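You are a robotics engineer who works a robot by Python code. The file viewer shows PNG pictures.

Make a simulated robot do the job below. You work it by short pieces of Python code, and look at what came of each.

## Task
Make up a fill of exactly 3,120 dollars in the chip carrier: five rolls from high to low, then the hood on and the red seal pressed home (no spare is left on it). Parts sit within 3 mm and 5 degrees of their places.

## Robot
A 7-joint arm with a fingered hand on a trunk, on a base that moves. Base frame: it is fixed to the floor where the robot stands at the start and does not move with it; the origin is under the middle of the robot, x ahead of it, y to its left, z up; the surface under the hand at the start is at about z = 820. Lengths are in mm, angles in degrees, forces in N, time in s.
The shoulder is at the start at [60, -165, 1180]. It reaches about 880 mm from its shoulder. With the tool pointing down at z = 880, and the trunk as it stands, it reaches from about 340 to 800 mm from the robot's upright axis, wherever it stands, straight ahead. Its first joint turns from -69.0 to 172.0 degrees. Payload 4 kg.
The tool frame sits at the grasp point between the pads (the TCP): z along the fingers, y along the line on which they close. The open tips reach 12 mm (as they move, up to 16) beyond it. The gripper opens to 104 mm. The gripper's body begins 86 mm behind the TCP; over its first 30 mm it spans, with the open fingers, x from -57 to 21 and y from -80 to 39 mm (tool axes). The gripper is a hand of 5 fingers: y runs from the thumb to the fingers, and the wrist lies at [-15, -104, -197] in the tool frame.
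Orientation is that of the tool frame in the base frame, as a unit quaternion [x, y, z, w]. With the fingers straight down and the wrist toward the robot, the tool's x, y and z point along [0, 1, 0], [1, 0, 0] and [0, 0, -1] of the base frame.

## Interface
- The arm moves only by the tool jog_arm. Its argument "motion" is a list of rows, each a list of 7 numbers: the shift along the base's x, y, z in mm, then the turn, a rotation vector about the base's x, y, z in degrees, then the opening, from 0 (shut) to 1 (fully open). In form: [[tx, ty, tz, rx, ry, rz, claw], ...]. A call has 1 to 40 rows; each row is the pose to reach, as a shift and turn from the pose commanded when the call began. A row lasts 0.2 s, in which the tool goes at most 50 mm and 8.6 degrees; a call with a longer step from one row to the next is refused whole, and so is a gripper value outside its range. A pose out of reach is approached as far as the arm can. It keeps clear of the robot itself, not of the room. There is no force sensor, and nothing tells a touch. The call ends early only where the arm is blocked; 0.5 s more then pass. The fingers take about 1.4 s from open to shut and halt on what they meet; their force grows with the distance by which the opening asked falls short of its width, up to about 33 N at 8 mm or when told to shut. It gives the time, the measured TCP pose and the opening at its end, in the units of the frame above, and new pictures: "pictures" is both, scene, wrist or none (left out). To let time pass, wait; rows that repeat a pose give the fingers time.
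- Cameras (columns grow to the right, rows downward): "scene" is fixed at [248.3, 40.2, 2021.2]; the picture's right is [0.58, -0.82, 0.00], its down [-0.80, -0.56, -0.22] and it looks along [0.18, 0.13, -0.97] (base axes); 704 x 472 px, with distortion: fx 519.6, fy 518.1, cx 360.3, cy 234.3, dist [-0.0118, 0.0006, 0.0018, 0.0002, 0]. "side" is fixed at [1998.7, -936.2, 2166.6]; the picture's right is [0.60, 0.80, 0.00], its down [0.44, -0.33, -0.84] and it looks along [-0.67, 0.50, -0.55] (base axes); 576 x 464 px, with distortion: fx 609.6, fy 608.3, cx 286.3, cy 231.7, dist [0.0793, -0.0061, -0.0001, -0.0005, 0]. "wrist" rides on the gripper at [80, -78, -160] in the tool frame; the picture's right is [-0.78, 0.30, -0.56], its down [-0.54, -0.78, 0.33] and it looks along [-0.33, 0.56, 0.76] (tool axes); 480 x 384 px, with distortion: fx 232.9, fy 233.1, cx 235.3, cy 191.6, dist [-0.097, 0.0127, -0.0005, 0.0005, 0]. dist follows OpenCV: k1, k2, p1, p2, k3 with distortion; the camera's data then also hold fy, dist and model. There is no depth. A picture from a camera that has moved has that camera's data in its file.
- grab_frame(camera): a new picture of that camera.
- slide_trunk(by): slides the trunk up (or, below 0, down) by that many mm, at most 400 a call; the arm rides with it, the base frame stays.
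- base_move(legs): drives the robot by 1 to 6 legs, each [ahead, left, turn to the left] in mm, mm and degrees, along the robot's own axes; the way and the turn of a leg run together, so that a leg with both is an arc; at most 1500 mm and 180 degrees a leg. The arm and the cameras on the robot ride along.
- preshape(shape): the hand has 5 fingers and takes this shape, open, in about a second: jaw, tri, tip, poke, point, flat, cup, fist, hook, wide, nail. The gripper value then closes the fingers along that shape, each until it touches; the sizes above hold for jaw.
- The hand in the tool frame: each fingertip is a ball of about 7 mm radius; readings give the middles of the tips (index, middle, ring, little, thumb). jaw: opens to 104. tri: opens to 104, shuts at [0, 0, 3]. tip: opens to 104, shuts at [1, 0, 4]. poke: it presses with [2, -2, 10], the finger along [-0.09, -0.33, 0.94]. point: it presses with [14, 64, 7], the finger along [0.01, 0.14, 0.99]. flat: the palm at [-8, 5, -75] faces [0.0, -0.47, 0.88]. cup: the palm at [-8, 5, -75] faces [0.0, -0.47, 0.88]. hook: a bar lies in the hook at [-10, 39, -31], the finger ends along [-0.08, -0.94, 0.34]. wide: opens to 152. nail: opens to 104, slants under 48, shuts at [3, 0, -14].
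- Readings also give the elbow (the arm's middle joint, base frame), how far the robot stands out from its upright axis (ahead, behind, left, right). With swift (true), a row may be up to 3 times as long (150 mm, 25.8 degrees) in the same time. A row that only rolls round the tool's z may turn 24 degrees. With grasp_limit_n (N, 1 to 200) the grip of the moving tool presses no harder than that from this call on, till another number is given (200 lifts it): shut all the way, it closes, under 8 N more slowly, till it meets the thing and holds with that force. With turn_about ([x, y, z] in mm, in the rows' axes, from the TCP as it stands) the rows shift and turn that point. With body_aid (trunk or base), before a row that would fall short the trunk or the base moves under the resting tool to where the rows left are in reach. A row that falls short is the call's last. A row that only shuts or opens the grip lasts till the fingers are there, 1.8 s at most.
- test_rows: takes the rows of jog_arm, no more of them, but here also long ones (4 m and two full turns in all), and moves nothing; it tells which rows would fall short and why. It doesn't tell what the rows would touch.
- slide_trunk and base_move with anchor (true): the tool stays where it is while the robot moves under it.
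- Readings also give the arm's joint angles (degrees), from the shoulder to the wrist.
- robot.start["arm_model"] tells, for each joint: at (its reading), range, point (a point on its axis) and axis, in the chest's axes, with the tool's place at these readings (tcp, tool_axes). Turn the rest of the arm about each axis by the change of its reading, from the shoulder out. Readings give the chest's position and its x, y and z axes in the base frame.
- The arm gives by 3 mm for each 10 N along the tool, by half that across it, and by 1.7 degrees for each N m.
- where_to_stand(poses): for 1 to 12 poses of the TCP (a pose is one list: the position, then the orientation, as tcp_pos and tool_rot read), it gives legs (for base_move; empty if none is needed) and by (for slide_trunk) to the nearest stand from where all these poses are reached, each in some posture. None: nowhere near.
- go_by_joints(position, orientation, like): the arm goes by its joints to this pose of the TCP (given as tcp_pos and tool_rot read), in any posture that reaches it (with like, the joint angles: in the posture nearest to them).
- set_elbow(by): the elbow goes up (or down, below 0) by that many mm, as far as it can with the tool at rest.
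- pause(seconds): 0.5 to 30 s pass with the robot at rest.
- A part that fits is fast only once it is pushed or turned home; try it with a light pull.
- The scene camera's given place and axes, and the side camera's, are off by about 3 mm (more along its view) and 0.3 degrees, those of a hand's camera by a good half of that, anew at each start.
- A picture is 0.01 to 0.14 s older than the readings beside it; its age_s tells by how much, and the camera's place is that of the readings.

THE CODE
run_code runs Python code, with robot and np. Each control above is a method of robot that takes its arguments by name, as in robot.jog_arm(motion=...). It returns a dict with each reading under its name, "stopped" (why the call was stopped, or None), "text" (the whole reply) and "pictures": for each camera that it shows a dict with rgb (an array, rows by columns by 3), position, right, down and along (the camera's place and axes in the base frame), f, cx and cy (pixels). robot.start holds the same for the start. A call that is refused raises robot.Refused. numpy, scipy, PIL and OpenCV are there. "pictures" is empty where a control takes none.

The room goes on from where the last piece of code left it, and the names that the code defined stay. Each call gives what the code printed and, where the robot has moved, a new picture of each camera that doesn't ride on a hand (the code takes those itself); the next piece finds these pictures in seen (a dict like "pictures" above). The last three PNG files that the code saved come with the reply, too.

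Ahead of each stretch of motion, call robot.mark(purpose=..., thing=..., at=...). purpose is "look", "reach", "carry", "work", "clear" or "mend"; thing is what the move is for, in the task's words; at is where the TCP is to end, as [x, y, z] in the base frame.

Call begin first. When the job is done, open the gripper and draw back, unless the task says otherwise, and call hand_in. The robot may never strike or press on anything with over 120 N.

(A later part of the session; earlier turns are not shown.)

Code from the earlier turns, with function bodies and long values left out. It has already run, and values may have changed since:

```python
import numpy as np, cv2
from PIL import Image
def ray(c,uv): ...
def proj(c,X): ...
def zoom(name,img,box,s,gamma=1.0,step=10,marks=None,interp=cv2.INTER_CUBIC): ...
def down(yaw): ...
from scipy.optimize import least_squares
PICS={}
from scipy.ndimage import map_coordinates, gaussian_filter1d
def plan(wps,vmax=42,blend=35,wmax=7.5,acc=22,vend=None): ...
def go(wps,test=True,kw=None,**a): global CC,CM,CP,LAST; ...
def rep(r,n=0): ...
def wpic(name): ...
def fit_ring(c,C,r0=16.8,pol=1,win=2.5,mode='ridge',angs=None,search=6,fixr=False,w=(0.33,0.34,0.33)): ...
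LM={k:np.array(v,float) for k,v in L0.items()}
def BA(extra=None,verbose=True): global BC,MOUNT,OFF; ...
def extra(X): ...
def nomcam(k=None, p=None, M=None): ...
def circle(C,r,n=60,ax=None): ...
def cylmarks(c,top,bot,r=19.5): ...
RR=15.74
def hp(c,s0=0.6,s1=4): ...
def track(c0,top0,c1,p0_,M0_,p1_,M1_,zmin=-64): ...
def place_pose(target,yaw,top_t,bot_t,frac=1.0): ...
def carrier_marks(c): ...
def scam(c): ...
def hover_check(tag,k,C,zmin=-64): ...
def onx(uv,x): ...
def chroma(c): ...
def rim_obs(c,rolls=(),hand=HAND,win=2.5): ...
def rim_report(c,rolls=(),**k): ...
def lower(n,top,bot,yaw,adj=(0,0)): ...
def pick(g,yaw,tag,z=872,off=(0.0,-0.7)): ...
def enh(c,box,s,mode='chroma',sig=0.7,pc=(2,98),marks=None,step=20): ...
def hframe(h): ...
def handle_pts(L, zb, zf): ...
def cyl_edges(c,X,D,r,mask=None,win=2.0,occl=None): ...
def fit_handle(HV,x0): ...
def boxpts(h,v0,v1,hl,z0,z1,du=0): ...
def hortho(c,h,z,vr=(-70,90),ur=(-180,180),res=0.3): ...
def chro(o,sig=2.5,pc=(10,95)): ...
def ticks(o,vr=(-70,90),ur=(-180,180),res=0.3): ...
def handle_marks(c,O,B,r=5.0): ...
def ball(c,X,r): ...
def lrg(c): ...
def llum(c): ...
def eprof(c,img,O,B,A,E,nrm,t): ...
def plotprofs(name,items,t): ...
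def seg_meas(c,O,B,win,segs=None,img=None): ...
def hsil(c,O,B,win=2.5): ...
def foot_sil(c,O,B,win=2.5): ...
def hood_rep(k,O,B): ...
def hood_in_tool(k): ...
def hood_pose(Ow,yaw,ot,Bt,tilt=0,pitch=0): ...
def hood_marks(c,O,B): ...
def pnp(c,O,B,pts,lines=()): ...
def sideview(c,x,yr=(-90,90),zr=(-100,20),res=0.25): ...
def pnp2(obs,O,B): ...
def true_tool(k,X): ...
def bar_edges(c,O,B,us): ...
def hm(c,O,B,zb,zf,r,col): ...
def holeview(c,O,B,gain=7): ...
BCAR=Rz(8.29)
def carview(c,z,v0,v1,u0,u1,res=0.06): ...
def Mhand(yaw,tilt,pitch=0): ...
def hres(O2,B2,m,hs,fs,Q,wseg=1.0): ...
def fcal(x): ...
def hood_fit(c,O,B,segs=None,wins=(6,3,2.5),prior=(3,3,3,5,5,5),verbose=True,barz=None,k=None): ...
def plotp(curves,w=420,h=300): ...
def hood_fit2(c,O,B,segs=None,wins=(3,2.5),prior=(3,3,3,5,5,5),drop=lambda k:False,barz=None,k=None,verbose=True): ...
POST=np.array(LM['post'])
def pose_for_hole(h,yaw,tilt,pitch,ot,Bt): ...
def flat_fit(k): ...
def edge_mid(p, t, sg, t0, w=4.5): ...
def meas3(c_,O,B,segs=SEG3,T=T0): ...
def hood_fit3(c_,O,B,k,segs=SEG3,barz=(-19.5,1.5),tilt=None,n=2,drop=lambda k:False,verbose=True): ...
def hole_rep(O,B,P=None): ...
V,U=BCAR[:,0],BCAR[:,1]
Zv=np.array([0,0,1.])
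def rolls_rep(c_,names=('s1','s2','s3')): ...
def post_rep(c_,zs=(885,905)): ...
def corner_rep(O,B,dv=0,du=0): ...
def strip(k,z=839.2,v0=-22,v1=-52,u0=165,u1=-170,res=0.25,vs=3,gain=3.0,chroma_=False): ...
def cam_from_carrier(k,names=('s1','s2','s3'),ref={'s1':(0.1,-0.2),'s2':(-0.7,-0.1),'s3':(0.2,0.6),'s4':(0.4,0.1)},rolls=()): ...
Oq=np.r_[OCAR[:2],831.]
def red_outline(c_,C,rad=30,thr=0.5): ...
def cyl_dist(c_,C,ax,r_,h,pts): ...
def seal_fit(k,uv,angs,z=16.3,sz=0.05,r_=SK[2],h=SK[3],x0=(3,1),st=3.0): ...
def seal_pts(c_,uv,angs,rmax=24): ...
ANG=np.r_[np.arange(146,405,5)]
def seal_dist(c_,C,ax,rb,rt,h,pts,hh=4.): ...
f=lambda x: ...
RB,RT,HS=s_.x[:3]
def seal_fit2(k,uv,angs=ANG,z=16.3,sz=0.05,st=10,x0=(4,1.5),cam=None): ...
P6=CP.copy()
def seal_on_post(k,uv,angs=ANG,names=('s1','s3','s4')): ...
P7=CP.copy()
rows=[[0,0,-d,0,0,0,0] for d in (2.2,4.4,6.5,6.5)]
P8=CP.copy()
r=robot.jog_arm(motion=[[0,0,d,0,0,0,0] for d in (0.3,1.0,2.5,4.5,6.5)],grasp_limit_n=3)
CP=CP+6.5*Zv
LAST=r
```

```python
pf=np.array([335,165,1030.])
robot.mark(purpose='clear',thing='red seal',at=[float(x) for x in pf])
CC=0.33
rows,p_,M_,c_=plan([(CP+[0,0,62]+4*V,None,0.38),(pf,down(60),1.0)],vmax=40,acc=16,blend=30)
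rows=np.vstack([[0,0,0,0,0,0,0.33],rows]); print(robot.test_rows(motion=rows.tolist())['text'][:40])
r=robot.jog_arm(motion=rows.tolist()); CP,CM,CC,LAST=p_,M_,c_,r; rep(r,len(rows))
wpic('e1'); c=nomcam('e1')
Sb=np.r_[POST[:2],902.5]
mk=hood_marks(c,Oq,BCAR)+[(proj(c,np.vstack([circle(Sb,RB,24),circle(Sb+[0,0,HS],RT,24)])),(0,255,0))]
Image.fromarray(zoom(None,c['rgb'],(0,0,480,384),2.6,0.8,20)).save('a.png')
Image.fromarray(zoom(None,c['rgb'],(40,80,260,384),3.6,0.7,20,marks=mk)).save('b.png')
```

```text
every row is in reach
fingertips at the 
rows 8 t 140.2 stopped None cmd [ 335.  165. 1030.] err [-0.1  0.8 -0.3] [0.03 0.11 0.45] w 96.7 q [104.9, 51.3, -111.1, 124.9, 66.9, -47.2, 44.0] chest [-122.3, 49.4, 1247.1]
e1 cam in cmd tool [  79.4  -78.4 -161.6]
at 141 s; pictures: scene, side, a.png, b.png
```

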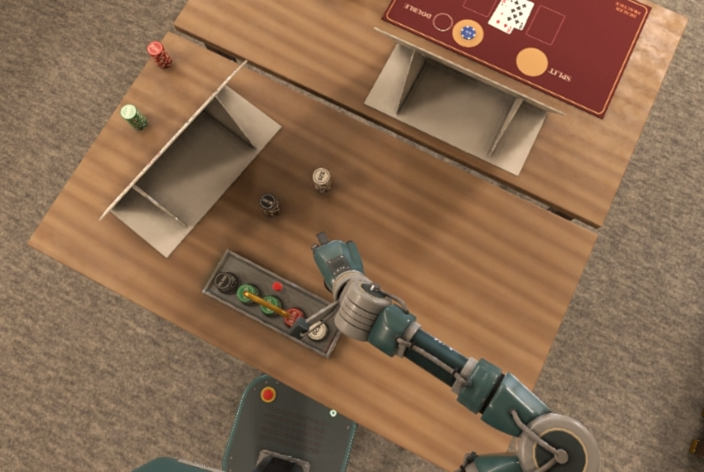

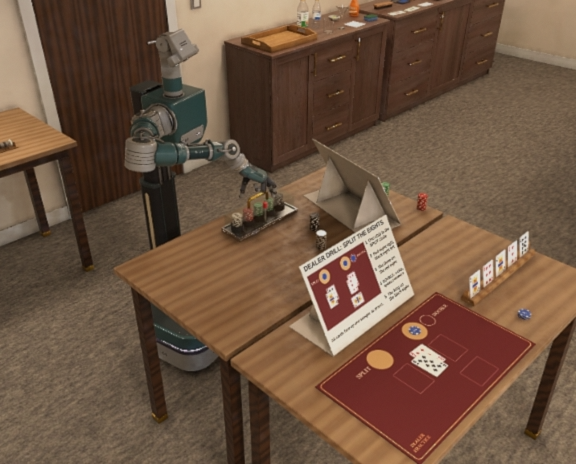

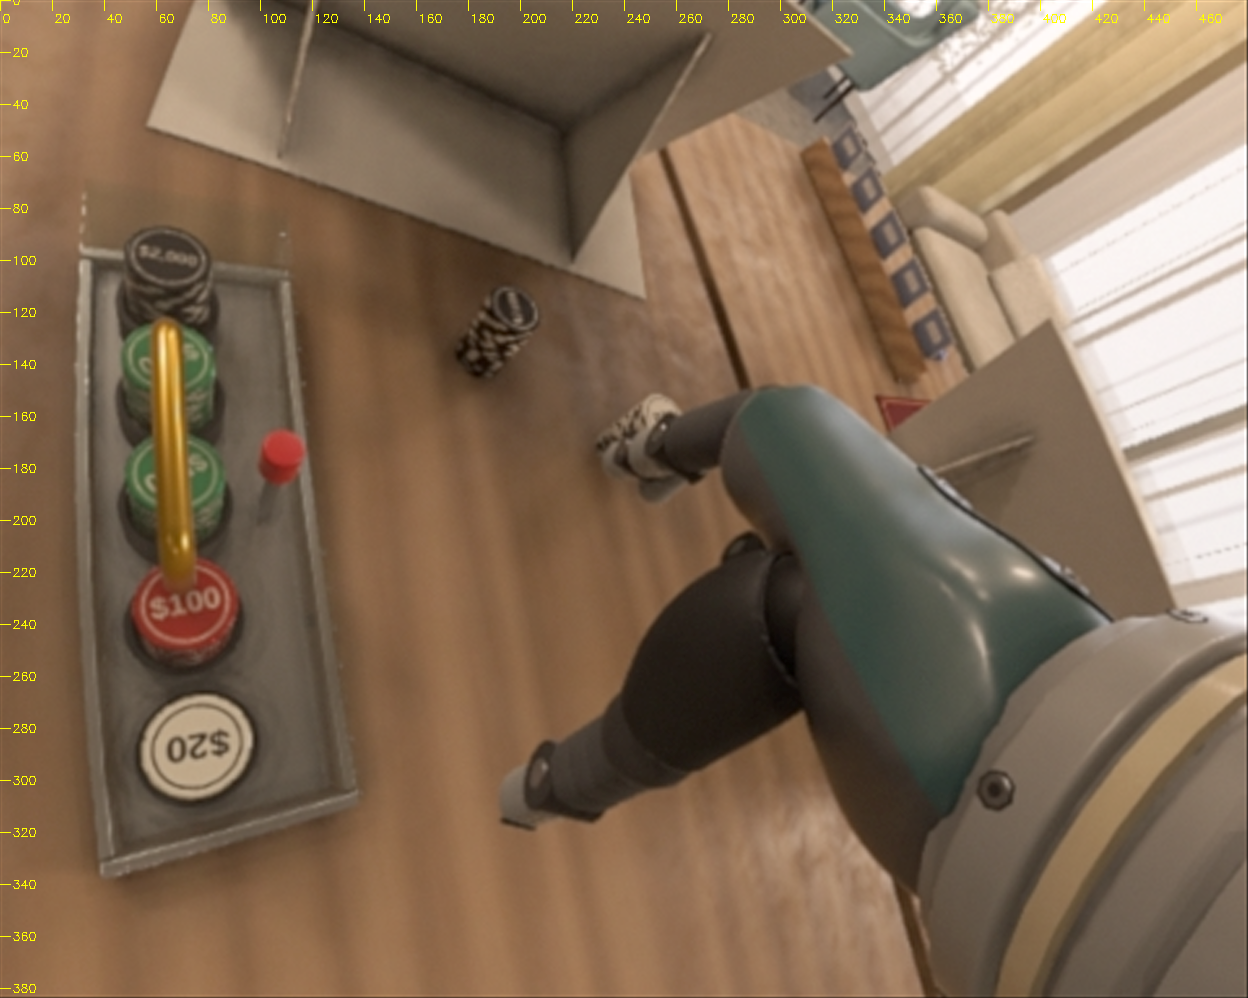

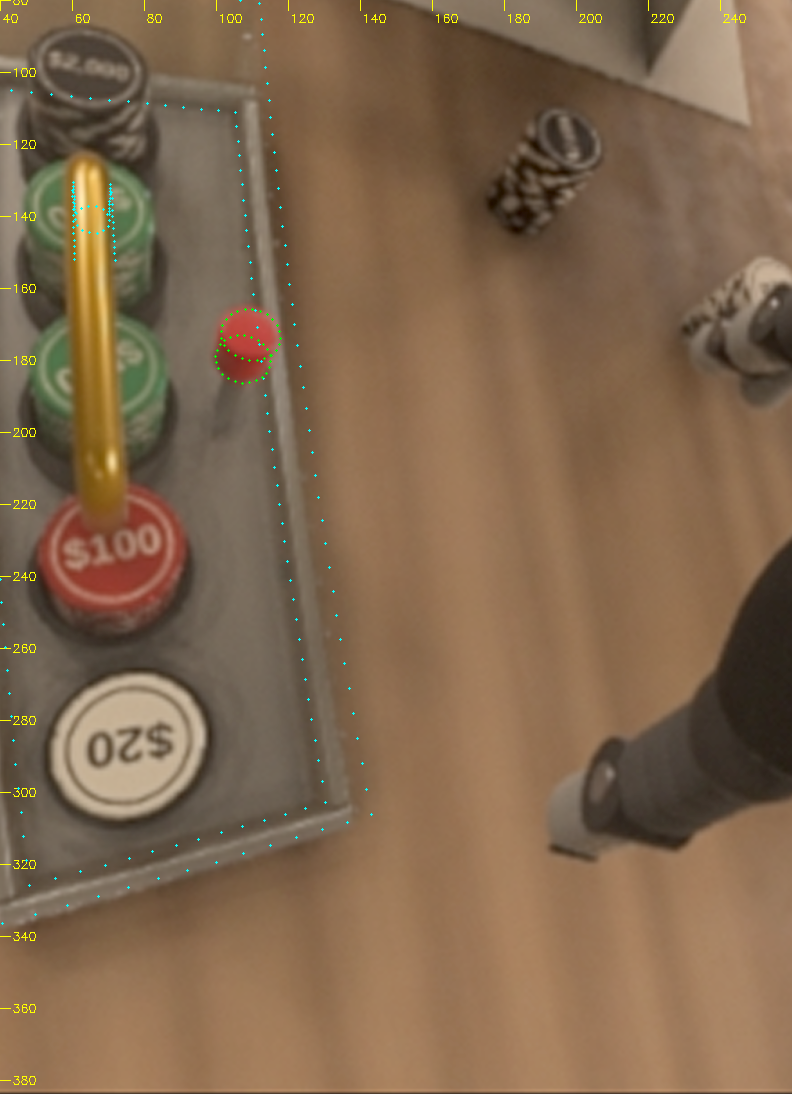

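```python
ce=cam_from_carrier('e1',names=('s4',),rolls=('s1',))
pts=seal_pts(ce,proj(ce,np.r_[POST[:2],912.])[0],np.arange(0,360,6),rmax=16)
c10=cam_from_carrier('k10',names=('s1','s3','s4'),rolls=('s1',)); p10=seal_pts(c10,(222,230),ANG)
def pose(x):
    ax=np.array([np.radians(x[3]),np.radians(x[4]),1.]); ax=BCAR@ax/np.linalg.norm(ax); return np.r_[POST[:2],0]+BCAR@x[:3],ax
f=lambda x:np.r_[seal_dist(ce,*pose(x),RB,RT,HS,pts)/0.3,seal_dist(c10,*pose(x),RB,RT,HS,p10)/0.3,x[3:]/10]
s_=least_squares(f,[0.1,0.1,903,0.1,0.1],loss='soft_l1',diff_step=1e-4); print('seal v,u,z bottom, lean',s_.x.round(1))
# handle bar axis from several views
def bar_obs(c_,us):
    f_=np.asarray(c_['rgb']).astype(float); im=(f_[...,0]-f_[...,2])/(f_[...,0]+f_[...,2]+10); out=[]
    for u in us:
        X=Oq+BCAR@np.array([-1.5,u,108.6]); n=np.cross(U,X-c_['position']); n/=np.linalg.norm(n); t=np.arange(-10,10,0.05); P=proj(c_,X+t[:,None]*n)
        g=np.gradient(gaussian_filter1d(map_coordinates(im,[P[:,1],P[:,0]],order=3),8)); a=t[(t<-2)][g[t<-2].argmax()]; b=t[t>2][g[t>2].argmin()]
        if 8.5<b-a<11.5: out.append((u,ray(c_,proj(c_,X+(a+b)/2*n)[0])))
    return out
bo=bar_obs(ce,range(-36,37,4))+bar_obs(c10,range(-36,37,4))+bar_obs(cam_from_carrier('h22'),range(0,37,4))
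def fb(x):
    r=[]
    for u,(ro,rd) in bo:
        X=Oq+BCAR@np.array([x[0]-np.radians(x[2])*u,u,108.6+x[1]+np.radians(x[3])*u]); n=np.cross(U,rd); r.append((X-ro)@n/np.linalg.norm(n))
    return np.array(r)
s2=least_squares(fb,np.zeros(4),loss='soft_l1',f_scale=0.3); print('bar dv,dz,yaw,pitch',s2.x.round(2),len(bo))
rolls_rep(ce,('s1','s4'))
C,rr,nok,_=fit_ring(ce,np.r_[np.array(LM['s5'])[:2],897.],RR,-1,search=4); print('s5',(BCAR.T@(C-np.r_[np.array(LM['s5'])[:2],897.])).round(1),round(rr,2),nok)
Image.fromarray(np.hstack([zoom(None,PICS['s0']['rgb'] if 's0' in PICS else BC['s0']['rgb'],(90,20,400,380),2.2,0.8,0),zoom(None,seen['scene']['rgb'],(90,20,400,380),2.2,0.8,0)])).save('a.png')
Image.fromarray(zoom(None,seen['side']['rgb'],(205,170,345,260),8,0.8,0)).save('b.png')
```

```text
e1 cam corr [ 0.89 -1.18  0.87  0.16  0.02  0.24] med 0.47
k10 cam corr [ 0.24 -0.42 -2.45 -0.08 -0.46  0.02] med 0.2
seal v,u,z bottom, lean [-3.000e-01  2.000e-01  9.033e+02 -7.000e-01  2.000e-01]
h22 cam corr [-2.27  0.54  0.35 -0.07 -0.24 -0.25] med 0.3
bar dv,dz,yaw,pitch [-1.09 -1.18 -0.44 -0.81] 33
   s1 [-0.   1.4] r 15.75 60
   s4 [0.3 0.5] r 15.79 53
s5 [-0.9  0.3  0. ] 15.8 60
at 141 s; pictures: a.png, b.png
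```

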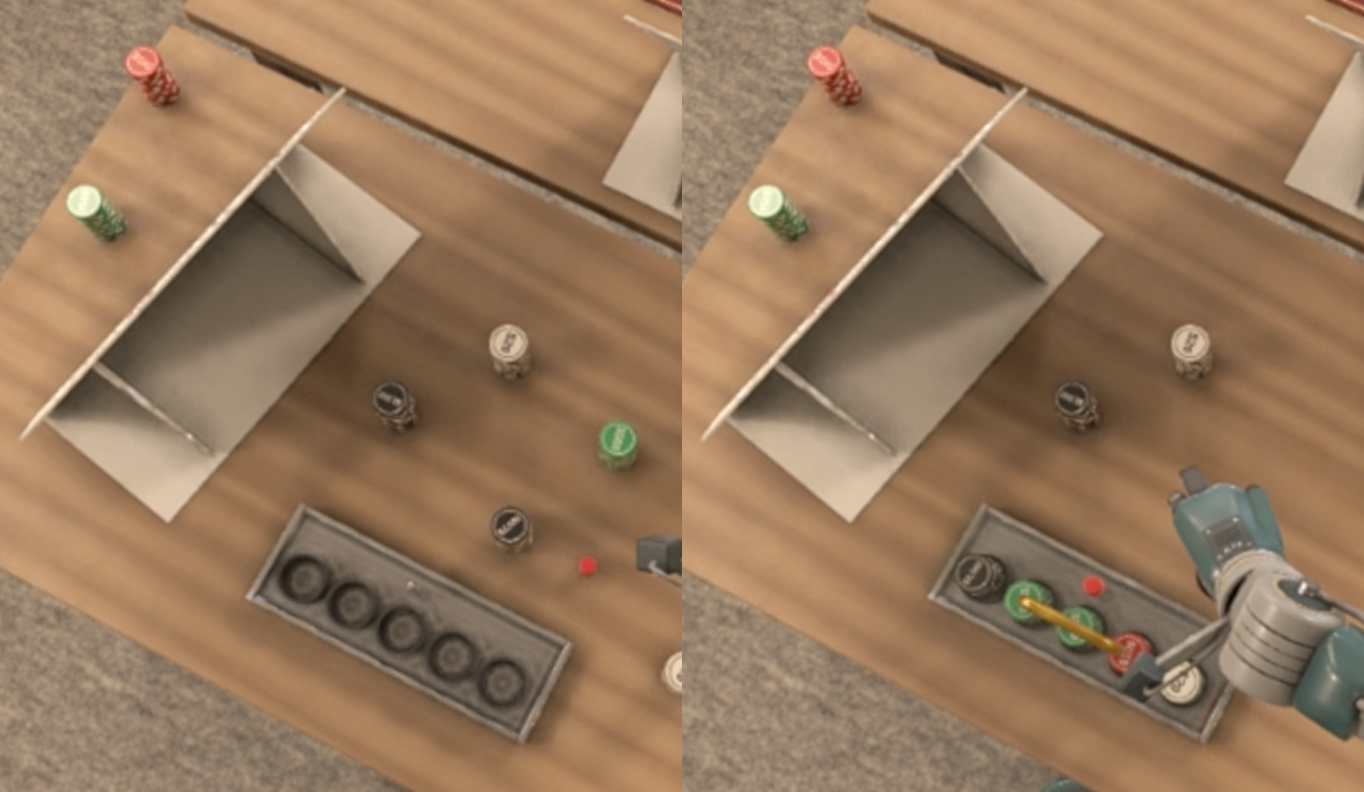

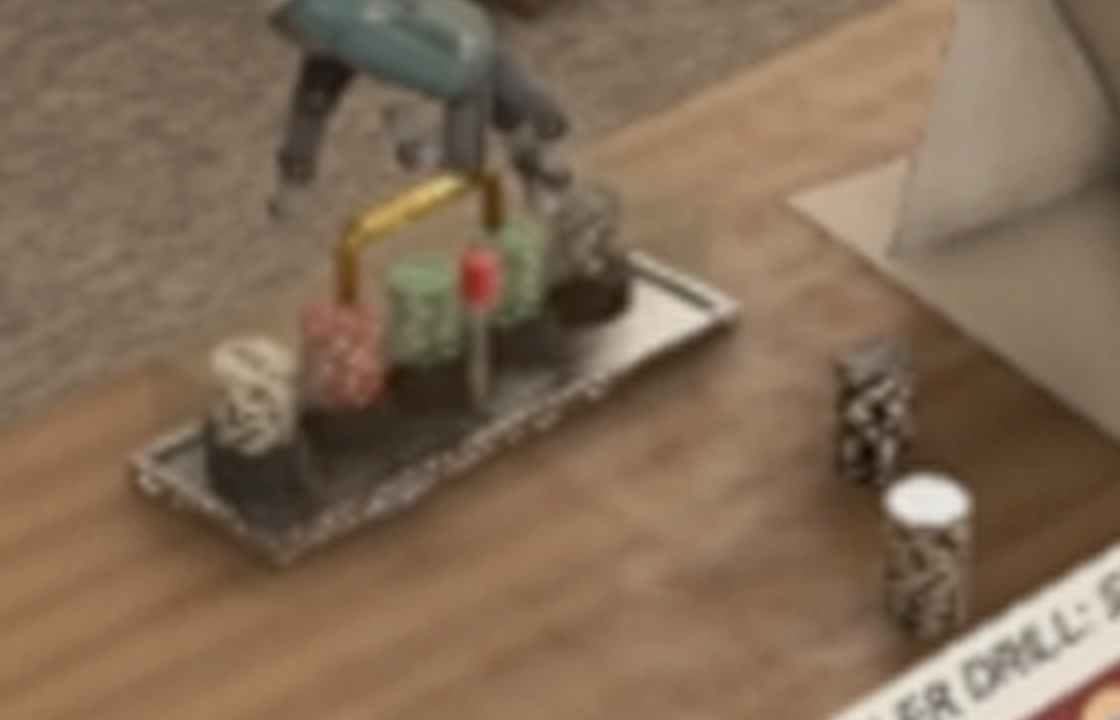

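Request:
hand_in()

```text
Handed in.
```

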